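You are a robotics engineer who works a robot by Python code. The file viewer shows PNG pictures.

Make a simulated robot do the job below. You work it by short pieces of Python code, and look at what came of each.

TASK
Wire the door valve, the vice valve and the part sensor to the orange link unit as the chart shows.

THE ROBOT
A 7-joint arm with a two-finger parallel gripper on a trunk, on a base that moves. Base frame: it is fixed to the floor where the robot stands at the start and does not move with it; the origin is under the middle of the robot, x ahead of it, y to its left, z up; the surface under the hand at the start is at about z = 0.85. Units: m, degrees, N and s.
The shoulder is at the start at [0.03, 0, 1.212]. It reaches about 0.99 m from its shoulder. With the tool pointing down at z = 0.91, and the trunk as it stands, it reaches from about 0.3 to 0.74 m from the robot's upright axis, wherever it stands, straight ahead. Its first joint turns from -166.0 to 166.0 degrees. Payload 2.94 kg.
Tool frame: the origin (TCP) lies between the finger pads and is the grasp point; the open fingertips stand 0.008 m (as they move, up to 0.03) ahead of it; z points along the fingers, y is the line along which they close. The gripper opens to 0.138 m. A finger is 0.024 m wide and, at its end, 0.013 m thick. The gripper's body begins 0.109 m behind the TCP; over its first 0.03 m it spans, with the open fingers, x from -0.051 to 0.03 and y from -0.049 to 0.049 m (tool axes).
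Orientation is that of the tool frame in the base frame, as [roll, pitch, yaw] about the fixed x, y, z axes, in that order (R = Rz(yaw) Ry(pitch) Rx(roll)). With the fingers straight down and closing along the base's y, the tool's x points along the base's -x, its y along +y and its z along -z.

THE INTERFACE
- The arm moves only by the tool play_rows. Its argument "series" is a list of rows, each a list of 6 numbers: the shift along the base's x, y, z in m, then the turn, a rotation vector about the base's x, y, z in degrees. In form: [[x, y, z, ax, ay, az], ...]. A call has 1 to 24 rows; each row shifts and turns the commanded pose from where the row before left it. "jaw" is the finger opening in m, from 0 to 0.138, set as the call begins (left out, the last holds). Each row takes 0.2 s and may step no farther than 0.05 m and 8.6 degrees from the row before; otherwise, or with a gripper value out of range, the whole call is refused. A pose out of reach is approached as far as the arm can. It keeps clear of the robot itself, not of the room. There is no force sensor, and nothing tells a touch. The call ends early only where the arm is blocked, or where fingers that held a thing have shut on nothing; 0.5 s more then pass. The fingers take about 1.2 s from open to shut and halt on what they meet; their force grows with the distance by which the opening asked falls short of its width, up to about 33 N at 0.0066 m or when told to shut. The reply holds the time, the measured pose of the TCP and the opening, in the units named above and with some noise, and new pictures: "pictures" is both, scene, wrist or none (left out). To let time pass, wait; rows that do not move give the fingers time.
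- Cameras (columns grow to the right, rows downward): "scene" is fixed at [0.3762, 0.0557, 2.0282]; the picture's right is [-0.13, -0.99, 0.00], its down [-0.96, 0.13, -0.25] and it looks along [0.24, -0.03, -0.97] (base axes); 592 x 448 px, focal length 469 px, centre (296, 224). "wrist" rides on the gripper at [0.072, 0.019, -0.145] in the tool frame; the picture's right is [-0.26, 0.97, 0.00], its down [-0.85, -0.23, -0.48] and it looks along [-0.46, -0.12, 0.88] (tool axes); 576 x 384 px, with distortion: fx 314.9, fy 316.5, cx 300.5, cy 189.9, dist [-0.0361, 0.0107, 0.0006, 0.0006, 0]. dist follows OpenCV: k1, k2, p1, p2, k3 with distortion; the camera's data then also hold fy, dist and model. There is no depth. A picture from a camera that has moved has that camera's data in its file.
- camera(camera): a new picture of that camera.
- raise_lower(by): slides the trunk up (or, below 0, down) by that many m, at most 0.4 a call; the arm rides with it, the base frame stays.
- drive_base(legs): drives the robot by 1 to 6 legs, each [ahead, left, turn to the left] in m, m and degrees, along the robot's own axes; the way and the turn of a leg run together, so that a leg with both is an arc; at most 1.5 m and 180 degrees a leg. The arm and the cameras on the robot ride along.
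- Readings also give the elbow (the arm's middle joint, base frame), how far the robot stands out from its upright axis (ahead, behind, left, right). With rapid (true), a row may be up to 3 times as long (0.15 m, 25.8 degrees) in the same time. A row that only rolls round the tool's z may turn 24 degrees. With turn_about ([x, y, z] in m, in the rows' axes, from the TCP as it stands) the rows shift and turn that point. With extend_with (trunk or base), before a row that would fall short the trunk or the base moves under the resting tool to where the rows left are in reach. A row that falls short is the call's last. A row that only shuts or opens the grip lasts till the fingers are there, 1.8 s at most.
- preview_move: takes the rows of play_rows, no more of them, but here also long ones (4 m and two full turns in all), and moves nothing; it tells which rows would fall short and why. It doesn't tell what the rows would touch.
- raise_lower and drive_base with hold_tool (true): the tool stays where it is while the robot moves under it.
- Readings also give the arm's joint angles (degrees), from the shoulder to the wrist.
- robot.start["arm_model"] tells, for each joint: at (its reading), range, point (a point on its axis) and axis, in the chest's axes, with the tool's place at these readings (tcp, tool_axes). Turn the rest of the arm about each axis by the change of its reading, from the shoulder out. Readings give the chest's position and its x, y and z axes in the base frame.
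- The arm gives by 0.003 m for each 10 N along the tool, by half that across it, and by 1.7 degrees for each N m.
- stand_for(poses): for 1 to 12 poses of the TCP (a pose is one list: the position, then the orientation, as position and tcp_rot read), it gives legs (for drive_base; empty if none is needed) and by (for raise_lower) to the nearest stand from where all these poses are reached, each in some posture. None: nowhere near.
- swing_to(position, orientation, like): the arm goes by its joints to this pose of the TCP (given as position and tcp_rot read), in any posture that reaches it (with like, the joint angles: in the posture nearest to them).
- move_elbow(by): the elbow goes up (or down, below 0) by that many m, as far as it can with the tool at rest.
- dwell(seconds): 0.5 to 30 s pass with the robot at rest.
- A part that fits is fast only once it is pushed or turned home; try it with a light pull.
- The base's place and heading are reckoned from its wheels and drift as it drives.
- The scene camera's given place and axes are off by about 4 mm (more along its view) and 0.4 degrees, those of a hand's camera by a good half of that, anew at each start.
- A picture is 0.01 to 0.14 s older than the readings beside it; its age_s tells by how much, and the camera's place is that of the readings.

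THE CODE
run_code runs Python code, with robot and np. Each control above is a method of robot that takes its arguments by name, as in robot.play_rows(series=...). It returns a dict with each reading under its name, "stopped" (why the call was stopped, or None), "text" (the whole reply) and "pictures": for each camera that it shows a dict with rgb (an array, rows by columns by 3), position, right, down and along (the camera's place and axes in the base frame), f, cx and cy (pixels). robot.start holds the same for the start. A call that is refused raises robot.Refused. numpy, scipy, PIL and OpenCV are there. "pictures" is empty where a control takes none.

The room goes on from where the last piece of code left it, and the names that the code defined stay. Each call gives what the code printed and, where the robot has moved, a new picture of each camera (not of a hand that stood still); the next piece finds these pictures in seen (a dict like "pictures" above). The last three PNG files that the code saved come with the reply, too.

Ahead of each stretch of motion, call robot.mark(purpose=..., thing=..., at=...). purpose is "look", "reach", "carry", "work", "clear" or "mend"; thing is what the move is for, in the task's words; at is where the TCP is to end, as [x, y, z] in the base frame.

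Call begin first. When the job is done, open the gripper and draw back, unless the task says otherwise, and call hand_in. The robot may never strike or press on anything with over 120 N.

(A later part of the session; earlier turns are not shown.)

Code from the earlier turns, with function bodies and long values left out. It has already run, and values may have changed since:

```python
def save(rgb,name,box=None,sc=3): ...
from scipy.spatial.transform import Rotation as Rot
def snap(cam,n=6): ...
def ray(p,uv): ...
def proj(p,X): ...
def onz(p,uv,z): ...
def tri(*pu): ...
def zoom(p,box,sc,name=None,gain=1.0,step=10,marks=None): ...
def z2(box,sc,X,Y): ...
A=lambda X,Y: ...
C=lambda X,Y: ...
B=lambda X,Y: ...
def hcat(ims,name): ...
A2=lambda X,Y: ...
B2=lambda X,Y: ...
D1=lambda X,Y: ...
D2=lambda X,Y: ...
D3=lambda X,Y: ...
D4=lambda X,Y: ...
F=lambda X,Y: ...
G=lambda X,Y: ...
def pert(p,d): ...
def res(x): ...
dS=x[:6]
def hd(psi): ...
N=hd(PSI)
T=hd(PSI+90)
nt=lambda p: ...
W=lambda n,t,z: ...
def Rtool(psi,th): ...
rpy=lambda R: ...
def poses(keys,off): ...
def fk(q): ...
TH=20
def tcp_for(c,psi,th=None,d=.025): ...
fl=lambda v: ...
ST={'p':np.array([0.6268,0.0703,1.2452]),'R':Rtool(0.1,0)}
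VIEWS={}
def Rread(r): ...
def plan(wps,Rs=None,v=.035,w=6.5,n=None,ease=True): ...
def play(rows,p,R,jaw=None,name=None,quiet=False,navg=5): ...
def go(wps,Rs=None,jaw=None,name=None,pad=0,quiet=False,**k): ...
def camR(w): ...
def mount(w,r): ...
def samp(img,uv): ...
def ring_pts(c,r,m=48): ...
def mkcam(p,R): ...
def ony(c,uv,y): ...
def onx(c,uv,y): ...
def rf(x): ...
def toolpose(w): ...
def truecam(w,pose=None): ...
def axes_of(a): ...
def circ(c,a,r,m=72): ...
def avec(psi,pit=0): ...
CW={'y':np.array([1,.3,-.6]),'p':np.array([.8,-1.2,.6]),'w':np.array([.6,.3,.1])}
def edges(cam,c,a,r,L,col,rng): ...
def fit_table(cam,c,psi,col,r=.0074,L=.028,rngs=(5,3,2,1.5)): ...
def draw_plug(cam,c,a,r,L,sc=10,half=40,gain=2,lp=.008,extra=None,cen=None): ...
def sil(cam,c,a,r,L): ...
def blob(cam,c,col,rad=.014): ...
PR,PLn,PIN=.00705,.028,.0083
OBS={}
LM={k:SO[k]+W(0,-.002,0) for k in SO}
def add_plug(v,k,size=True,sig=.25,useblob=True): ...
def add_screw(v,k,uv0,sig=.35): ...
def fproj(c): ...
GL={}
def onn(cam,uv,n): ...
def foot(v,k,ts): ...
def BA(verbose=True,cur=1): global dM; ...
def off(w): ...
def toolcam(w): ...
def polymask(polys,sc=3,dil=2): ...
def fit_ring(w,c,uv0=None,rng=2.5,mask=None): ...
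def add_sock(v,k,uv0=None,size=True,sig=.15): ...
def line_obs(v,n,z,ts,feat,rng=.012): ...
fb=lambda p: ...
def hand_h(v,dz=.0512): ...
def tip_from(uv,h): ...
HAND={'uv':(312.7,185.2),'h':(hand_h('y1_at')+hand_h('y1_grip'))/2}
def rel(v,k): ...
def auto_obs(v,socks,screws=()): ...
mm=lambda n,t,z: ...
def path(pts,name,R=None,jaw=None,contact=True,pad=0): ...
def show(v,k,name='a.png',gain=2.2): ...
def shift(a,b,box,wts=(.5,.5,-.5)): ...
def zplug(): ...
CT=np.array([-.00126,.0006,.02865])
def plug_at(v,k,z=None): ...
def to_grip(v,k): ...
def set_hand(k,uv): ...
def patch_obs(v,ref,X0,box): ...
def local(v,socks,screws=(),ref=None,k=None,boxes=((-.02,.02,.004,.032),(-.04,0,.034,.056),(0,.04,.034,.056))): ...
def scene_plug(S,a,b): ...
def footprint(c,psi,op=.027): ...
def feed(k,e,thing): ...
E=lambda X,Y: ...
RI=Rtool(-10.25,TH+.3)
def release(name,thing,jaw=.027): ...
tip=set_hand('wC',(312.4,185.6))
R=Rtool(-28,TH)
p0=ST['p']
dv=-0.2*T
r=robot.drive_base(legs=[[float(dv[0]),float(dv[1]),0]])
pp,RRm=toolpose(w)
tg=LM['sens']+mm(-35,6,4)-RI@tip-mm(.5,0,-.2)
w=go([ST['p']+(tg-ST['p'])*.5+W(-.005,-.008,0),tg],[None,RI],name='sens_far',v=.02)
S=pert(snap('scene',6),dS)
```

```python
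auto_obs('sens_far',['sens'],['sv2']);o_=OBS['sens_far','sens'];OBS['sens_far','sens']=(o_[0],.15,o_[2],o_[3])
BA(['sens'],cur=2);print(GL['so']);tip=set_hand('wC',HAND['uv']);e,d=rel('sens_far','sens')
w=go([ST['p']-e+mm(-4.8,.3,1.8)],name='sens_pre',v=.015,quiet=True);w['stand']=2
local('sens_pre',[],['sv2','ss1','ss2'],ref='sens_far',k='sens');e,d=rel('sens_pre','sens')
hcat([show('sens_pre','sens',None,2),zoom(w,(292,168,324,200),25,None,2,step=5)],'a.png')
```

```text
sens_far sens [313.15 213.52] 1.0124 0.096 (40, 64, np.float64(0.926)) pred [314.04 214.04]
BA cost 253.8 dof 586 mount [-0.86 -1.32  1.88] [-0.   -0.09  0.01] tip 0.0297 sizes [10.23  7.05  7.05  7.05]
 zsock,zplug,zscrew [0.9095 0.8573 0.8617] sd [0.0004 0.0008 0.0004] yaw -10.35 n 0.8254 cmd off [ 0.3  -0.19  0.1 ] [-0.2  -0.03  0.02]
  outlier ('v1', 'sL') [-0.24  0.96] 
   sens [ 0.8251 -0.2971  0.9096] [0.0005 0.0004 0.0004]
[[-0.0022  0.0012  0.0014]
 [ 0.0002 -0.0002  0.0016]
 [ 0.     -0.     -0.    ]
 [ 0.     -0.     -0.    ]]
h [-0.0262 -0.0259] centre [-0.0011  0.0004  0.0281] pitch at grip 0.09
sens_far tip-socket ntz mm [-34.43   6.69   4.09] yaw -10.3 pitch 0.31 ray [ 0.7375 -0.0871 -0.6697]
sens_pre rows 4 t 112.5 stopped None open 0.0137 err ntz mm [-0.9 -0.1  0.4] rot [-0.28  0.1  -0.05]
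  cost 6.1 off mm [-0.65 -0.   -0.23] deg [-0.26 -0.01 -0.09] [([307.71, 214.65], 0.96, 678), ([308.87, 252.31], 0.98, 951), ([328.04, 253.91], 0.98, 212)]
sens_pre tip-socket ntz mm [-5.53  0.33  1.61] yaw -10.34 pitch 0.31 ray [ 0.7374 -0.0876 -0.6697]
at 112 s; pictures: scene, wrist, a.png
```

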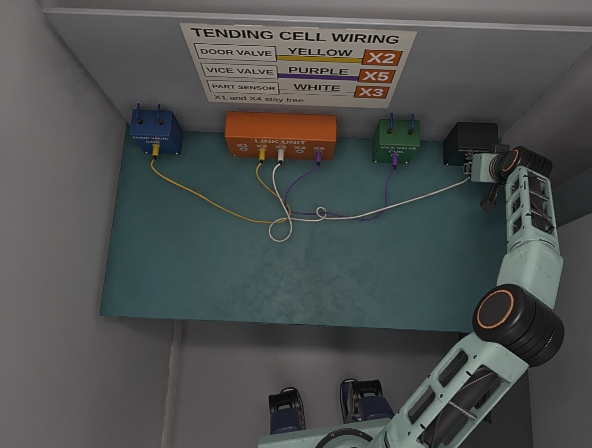

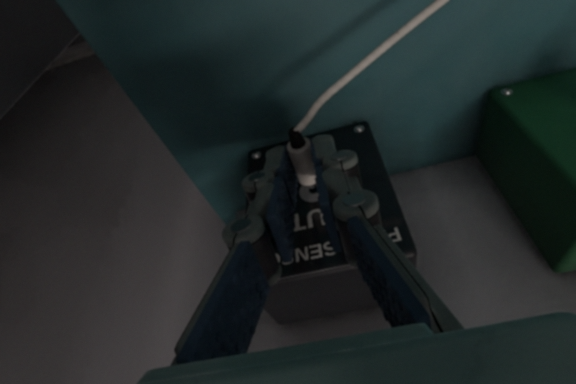

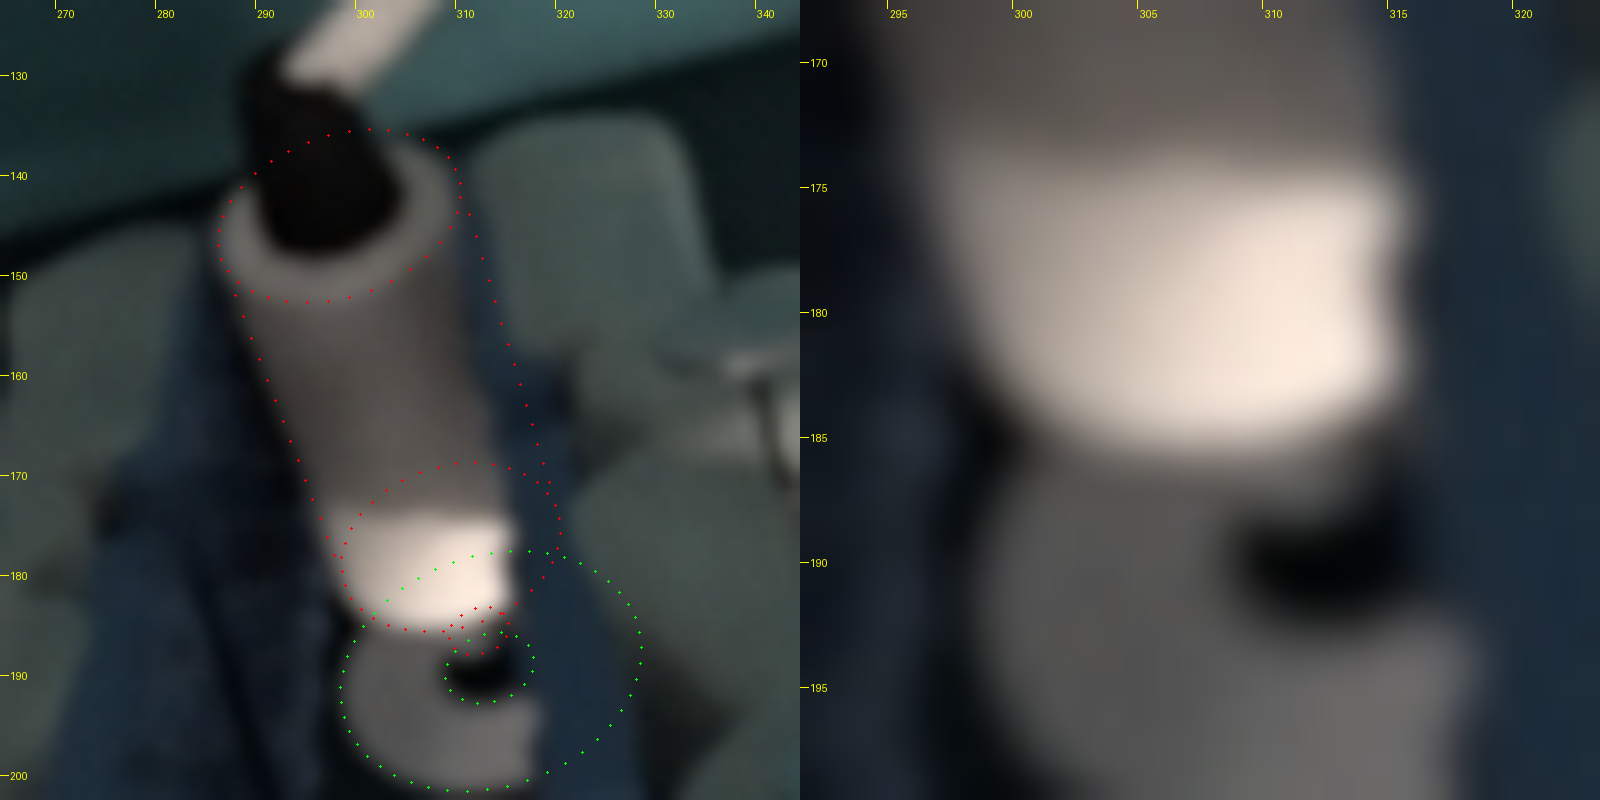

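```python
w=feed('sens',e,'second white cable plug into part sensor')
local('sens_in1',[],['sv2','ss1','ss2'],ref='sens_far',k='sens');rel('sens_in1','sens');show('sens_in1','sens',gain=2.4)
print(shift(VIEWS['sens_pre'],w,(288,139,308,151),(.4,.4,.2)),shift(VIEWS['sens_pre'],w,(298,179,307,189),CW['w']))
```

```text
sens_in1 rows 6 t 113.9 stopped None open 0.0137 err ntz mm [-2.3 -0.5  0.1] rot [-0.19  0.5   0.08]
  cost 7.5 off mm [-3.35  0.11 -0.63] deg [-0.14  0.49 -0.04] [([307.09, 208.26], 0.91, 525), ([309.01, 245.2], 0.98, 745), ([323.62, 246.37], 0.98, 168)]
sens_in1 tip-socket ntz mm [ 3.58  0.2  -0.19] yaw -10.29 pitch -0.19 ray [ 0.7317 -0.0855 -0.6763]
[-0.1693  0.046 ] [ 0.3069 -0.2142]
at 114 s; pictures: scene, wrist, a.png
```

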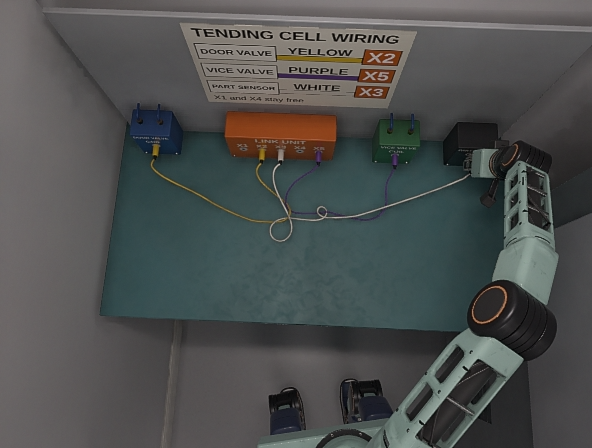

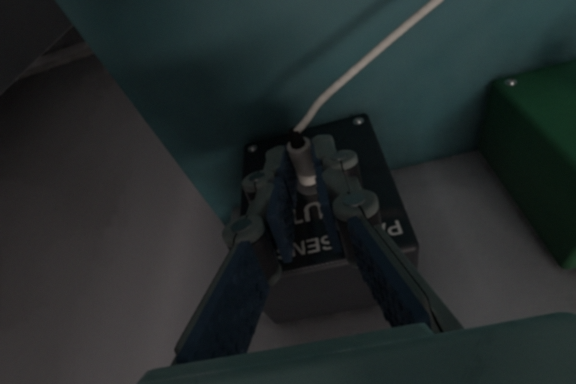

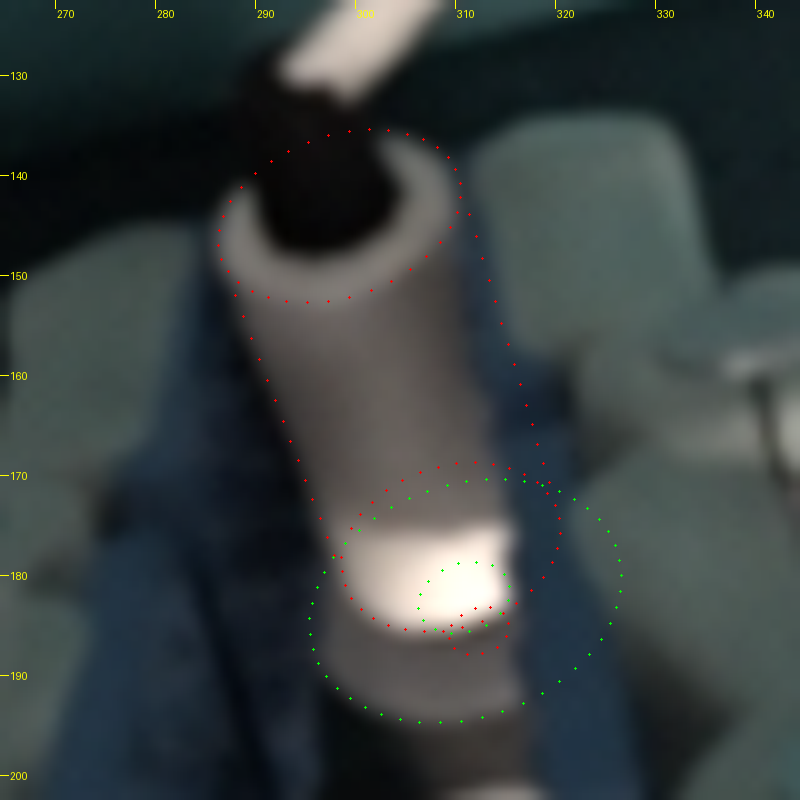

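```python
p1=ST['p']+mm(0,0,.4)
w=path([p1+mm(x,0,0) for x in(1.5,3.4,5.3,7.,8.5)],'sens_in2')
local('sens_in2',[],['sv2','ss1','ss2'],ref='sens_far',k='sens');rel('sens_in2','sens');show('sens_in2','sens',gain=2.6)
print(shift(VIEWS['sens_pre'],w,(288,139,308,151),(.4,.4,.2)))
```

```text
sens_in2 rows 5 t 115.2 stopped None open 0.0137 err ntz mm [-5.5  0.9 -1.3] rot [-0.19  0.8  -0.12]
  cost 6.6 off mm [-6.03  0.18 -1.01] deg [-0.12  0.91 -0.08] [([306.65, 205.0], 0.92, 383), ([308.12, 239.48], 0.97, 630), ([320.53, 239.53], 0.97, 161)]
sens_in2 tip-socket ntz mm [ 9.21  0.25 -0.4 ] yaw -10.33 pitch -0.61 ray [ 0.7267 -0.0857 -0.6816]
[-0.141  0.014]
at 115 s; pictures: scene, wrist, a.png
```

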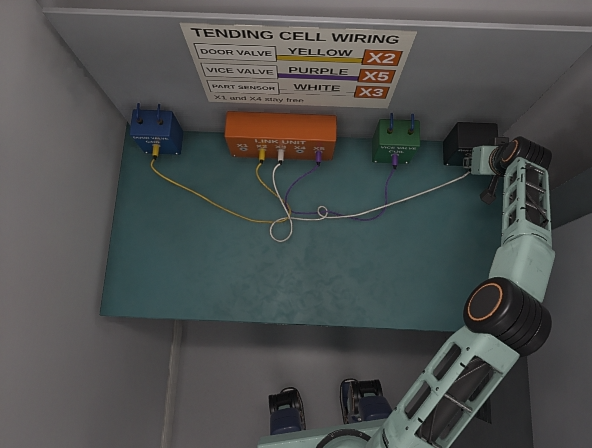

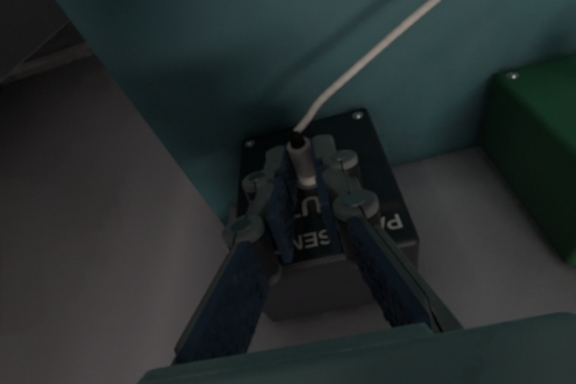

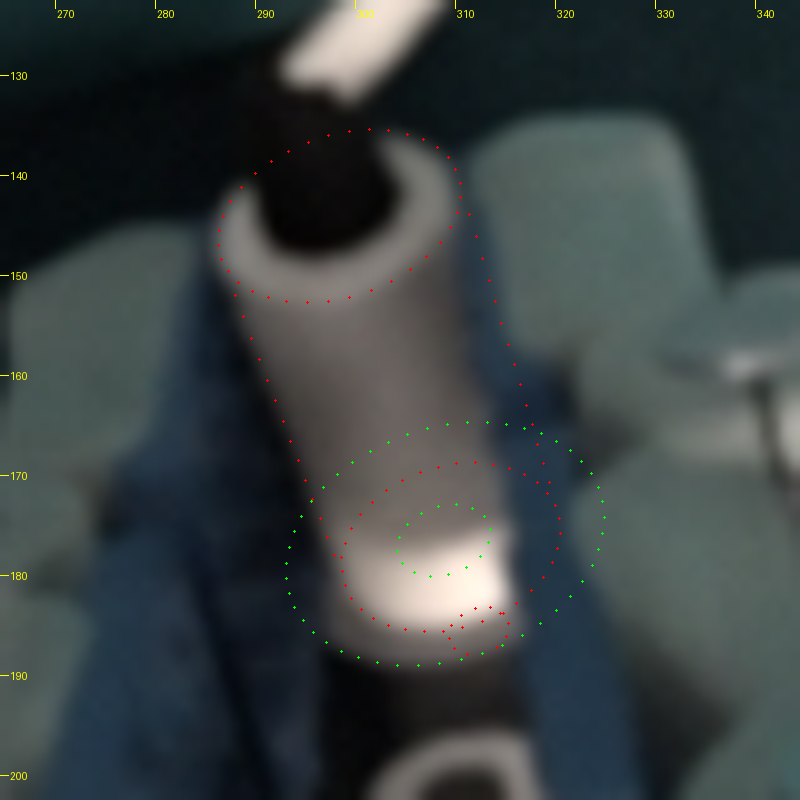

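```python
p1=ST['p']
w=path([p1+mm(-3.1,0,-.2),p1+mm(-6.2,0,-.5),p1+mm(-7.8,0,-.6)],'sens_pull')
local('sens_pull',[],['sv2','ss1','ss2'],ref='sens_far',k='sens');rel('sens_pull','sens');show('sens_pull','sens',gain=2.6)
print(shift(VIEWS['sens_pre'],w,(288,139,308,151),(.4,.4,.2)))
```

```text
sens_pull rows 3 t 115.9 stopped None open 0.0137 err ntz mm [ 1.9  1.1 -1.2] rot [-0.28  0.1   0.05]
  cost 8.5 off mm [ 1.38  0.26 -0.84] deg [-0.26  0.04 -0.08] [([306.79, 205.3], 0.92, 391), ([308.14, 240.32], 0.96, 634), ([320.67, 240.35], 0.97, 169)]
sens_pull tip-socket ntz mm [ 9.22  0.27 -0.34] yaw -10.33 pitch 0.26 ray [ 0.7369 -0.0874 -0.6704]
[-0.1558  0.0103]
at 116 s; pictures: scene, wrist, a.png
```

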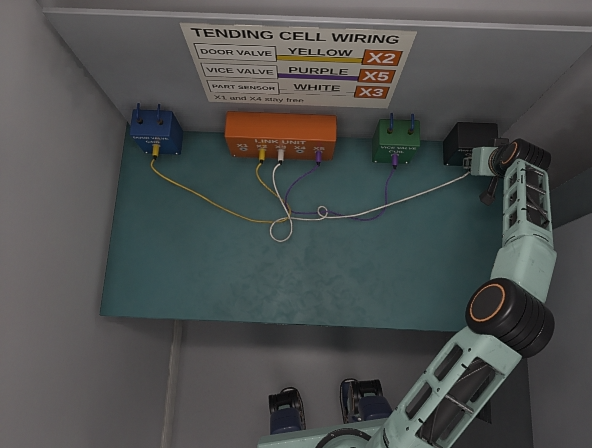

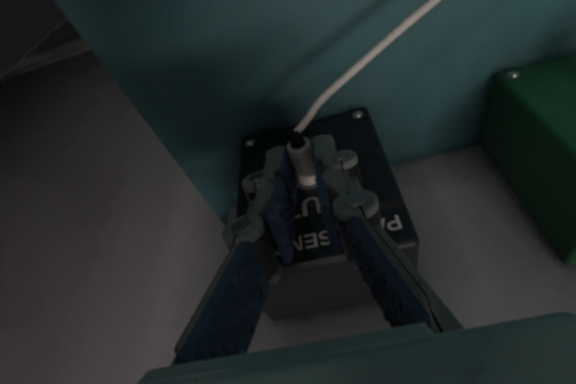

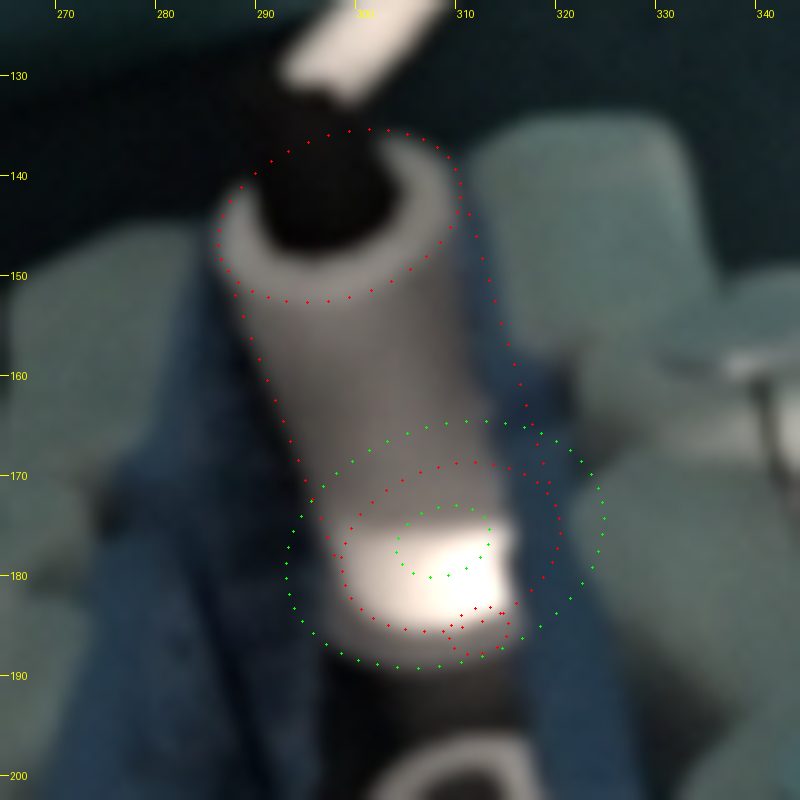

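```python
w=release('sens_rel','white cable plug in part sensor')
im1=zoom(w,(240,95,390,225),5,None,2.2,step=50)
tg=W(.60,-.2,1.13);p0=ST['p']
robot.mark(purpose='clear',thing='wired cables',at=fl(tg))
w=go([p0+W(-.04,.005,.055),tg],jaw=.07,name='end',v=.04)
S=pert(snap('scene',12),dS);Sref=S
zoom(S,(120,100,510,260),4.2,'a.png',1.7,step=50)
hcat([im1,zoom(w,(200,40,576,300),2.5,None,2,step=50)],'b.png')
cs=[(155,150),(262,154),(280,155),(318,157),(394,160),(469,163)]
hcat([zoom(S,(u-12,v-16,u+12,v+20),11,None,1.7) for u,v in cs],'c.png')
```

```text
sens_rel rows 6 t 118.0 stopped None open 0.0266 err ntz mm [ 0.7 -2.5  1.5] rot [-0.38 -0.   -0.19]
end rows 11 t 120.7 stopped None open 0.0694 err ntz mm [ 1.6 -0.5  0.7] rot [-0.19  0.1   0.18]
  q [68.0, 17.5, 33.3, 108.5, -0.7, 38.4, -26.8] elbow [ 0.2146 -0.0897  1.5492] chest [0.0961, -0.0092, 1.2116]
at 121 s; pictures: scene, wrist, a.png, b.png, c.png
```

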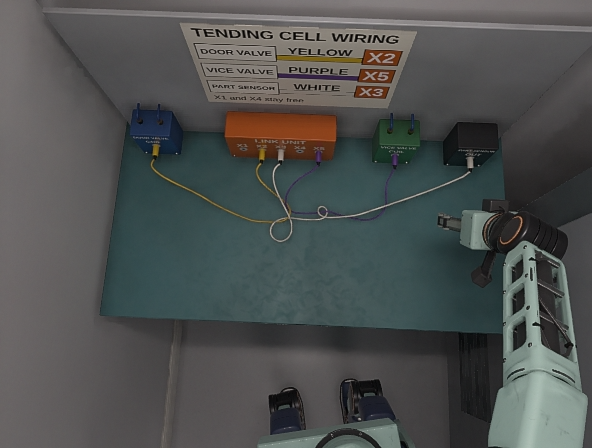

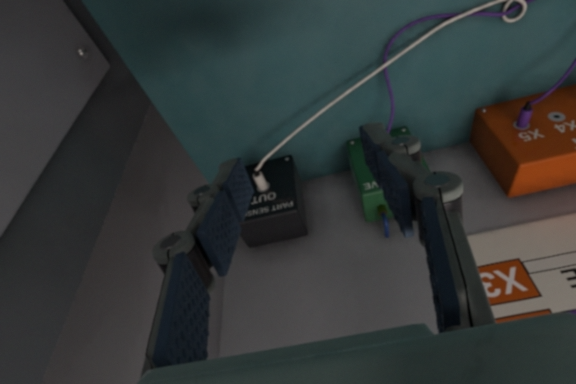

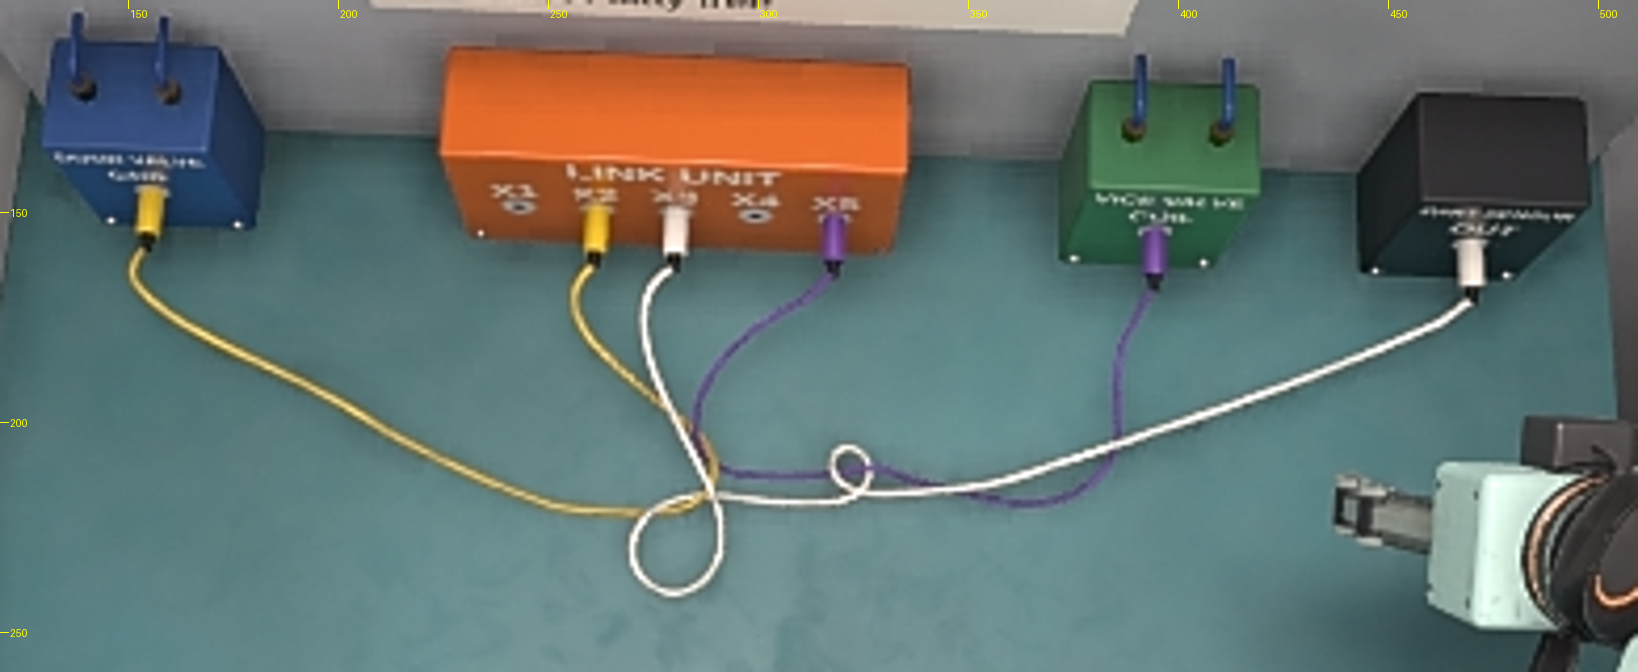

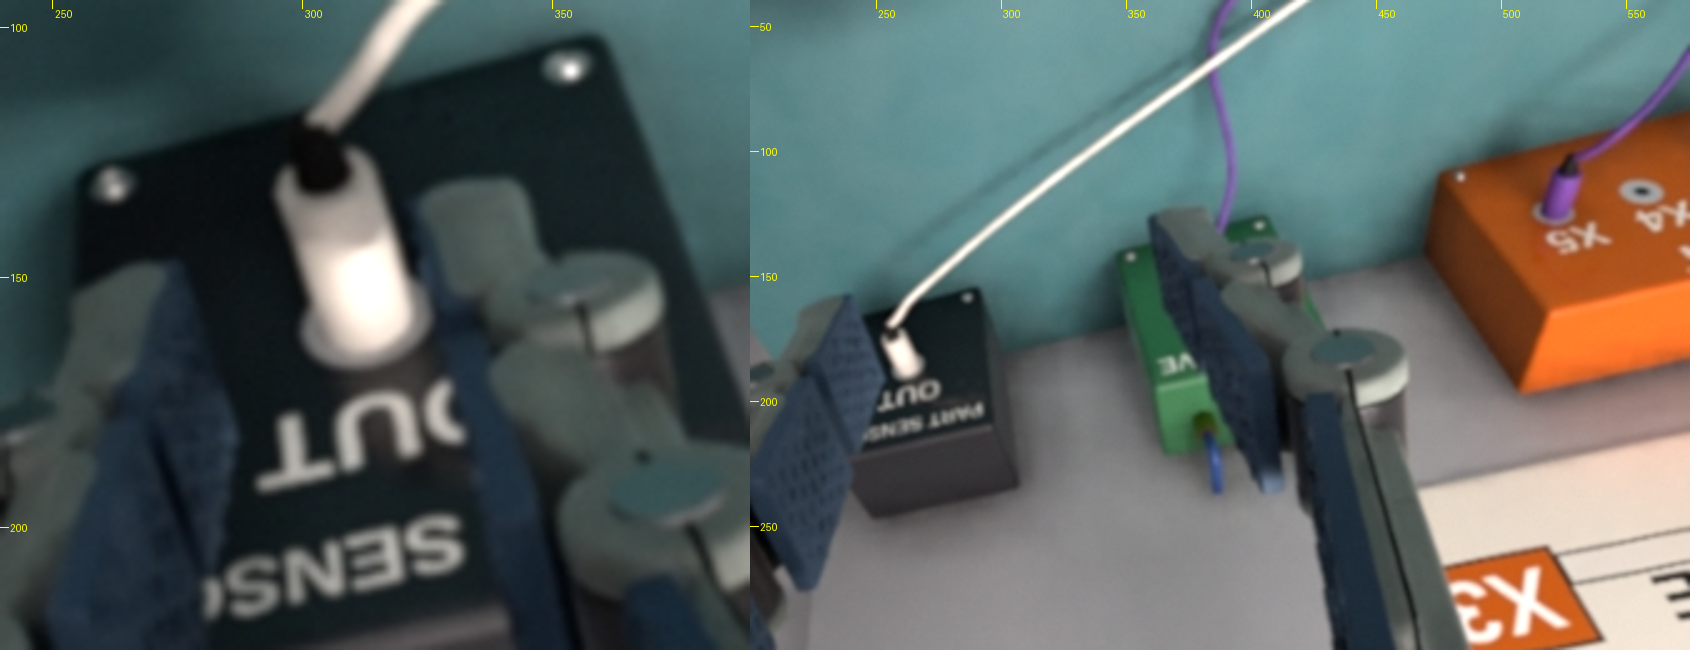

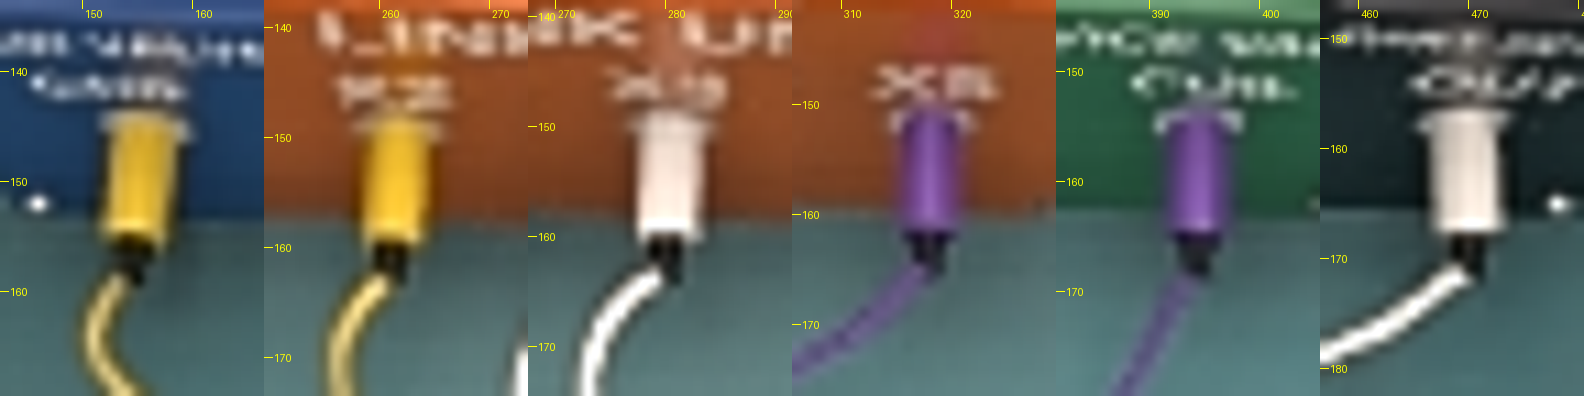

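Request:
hand_in()

```text
Handed in.
```

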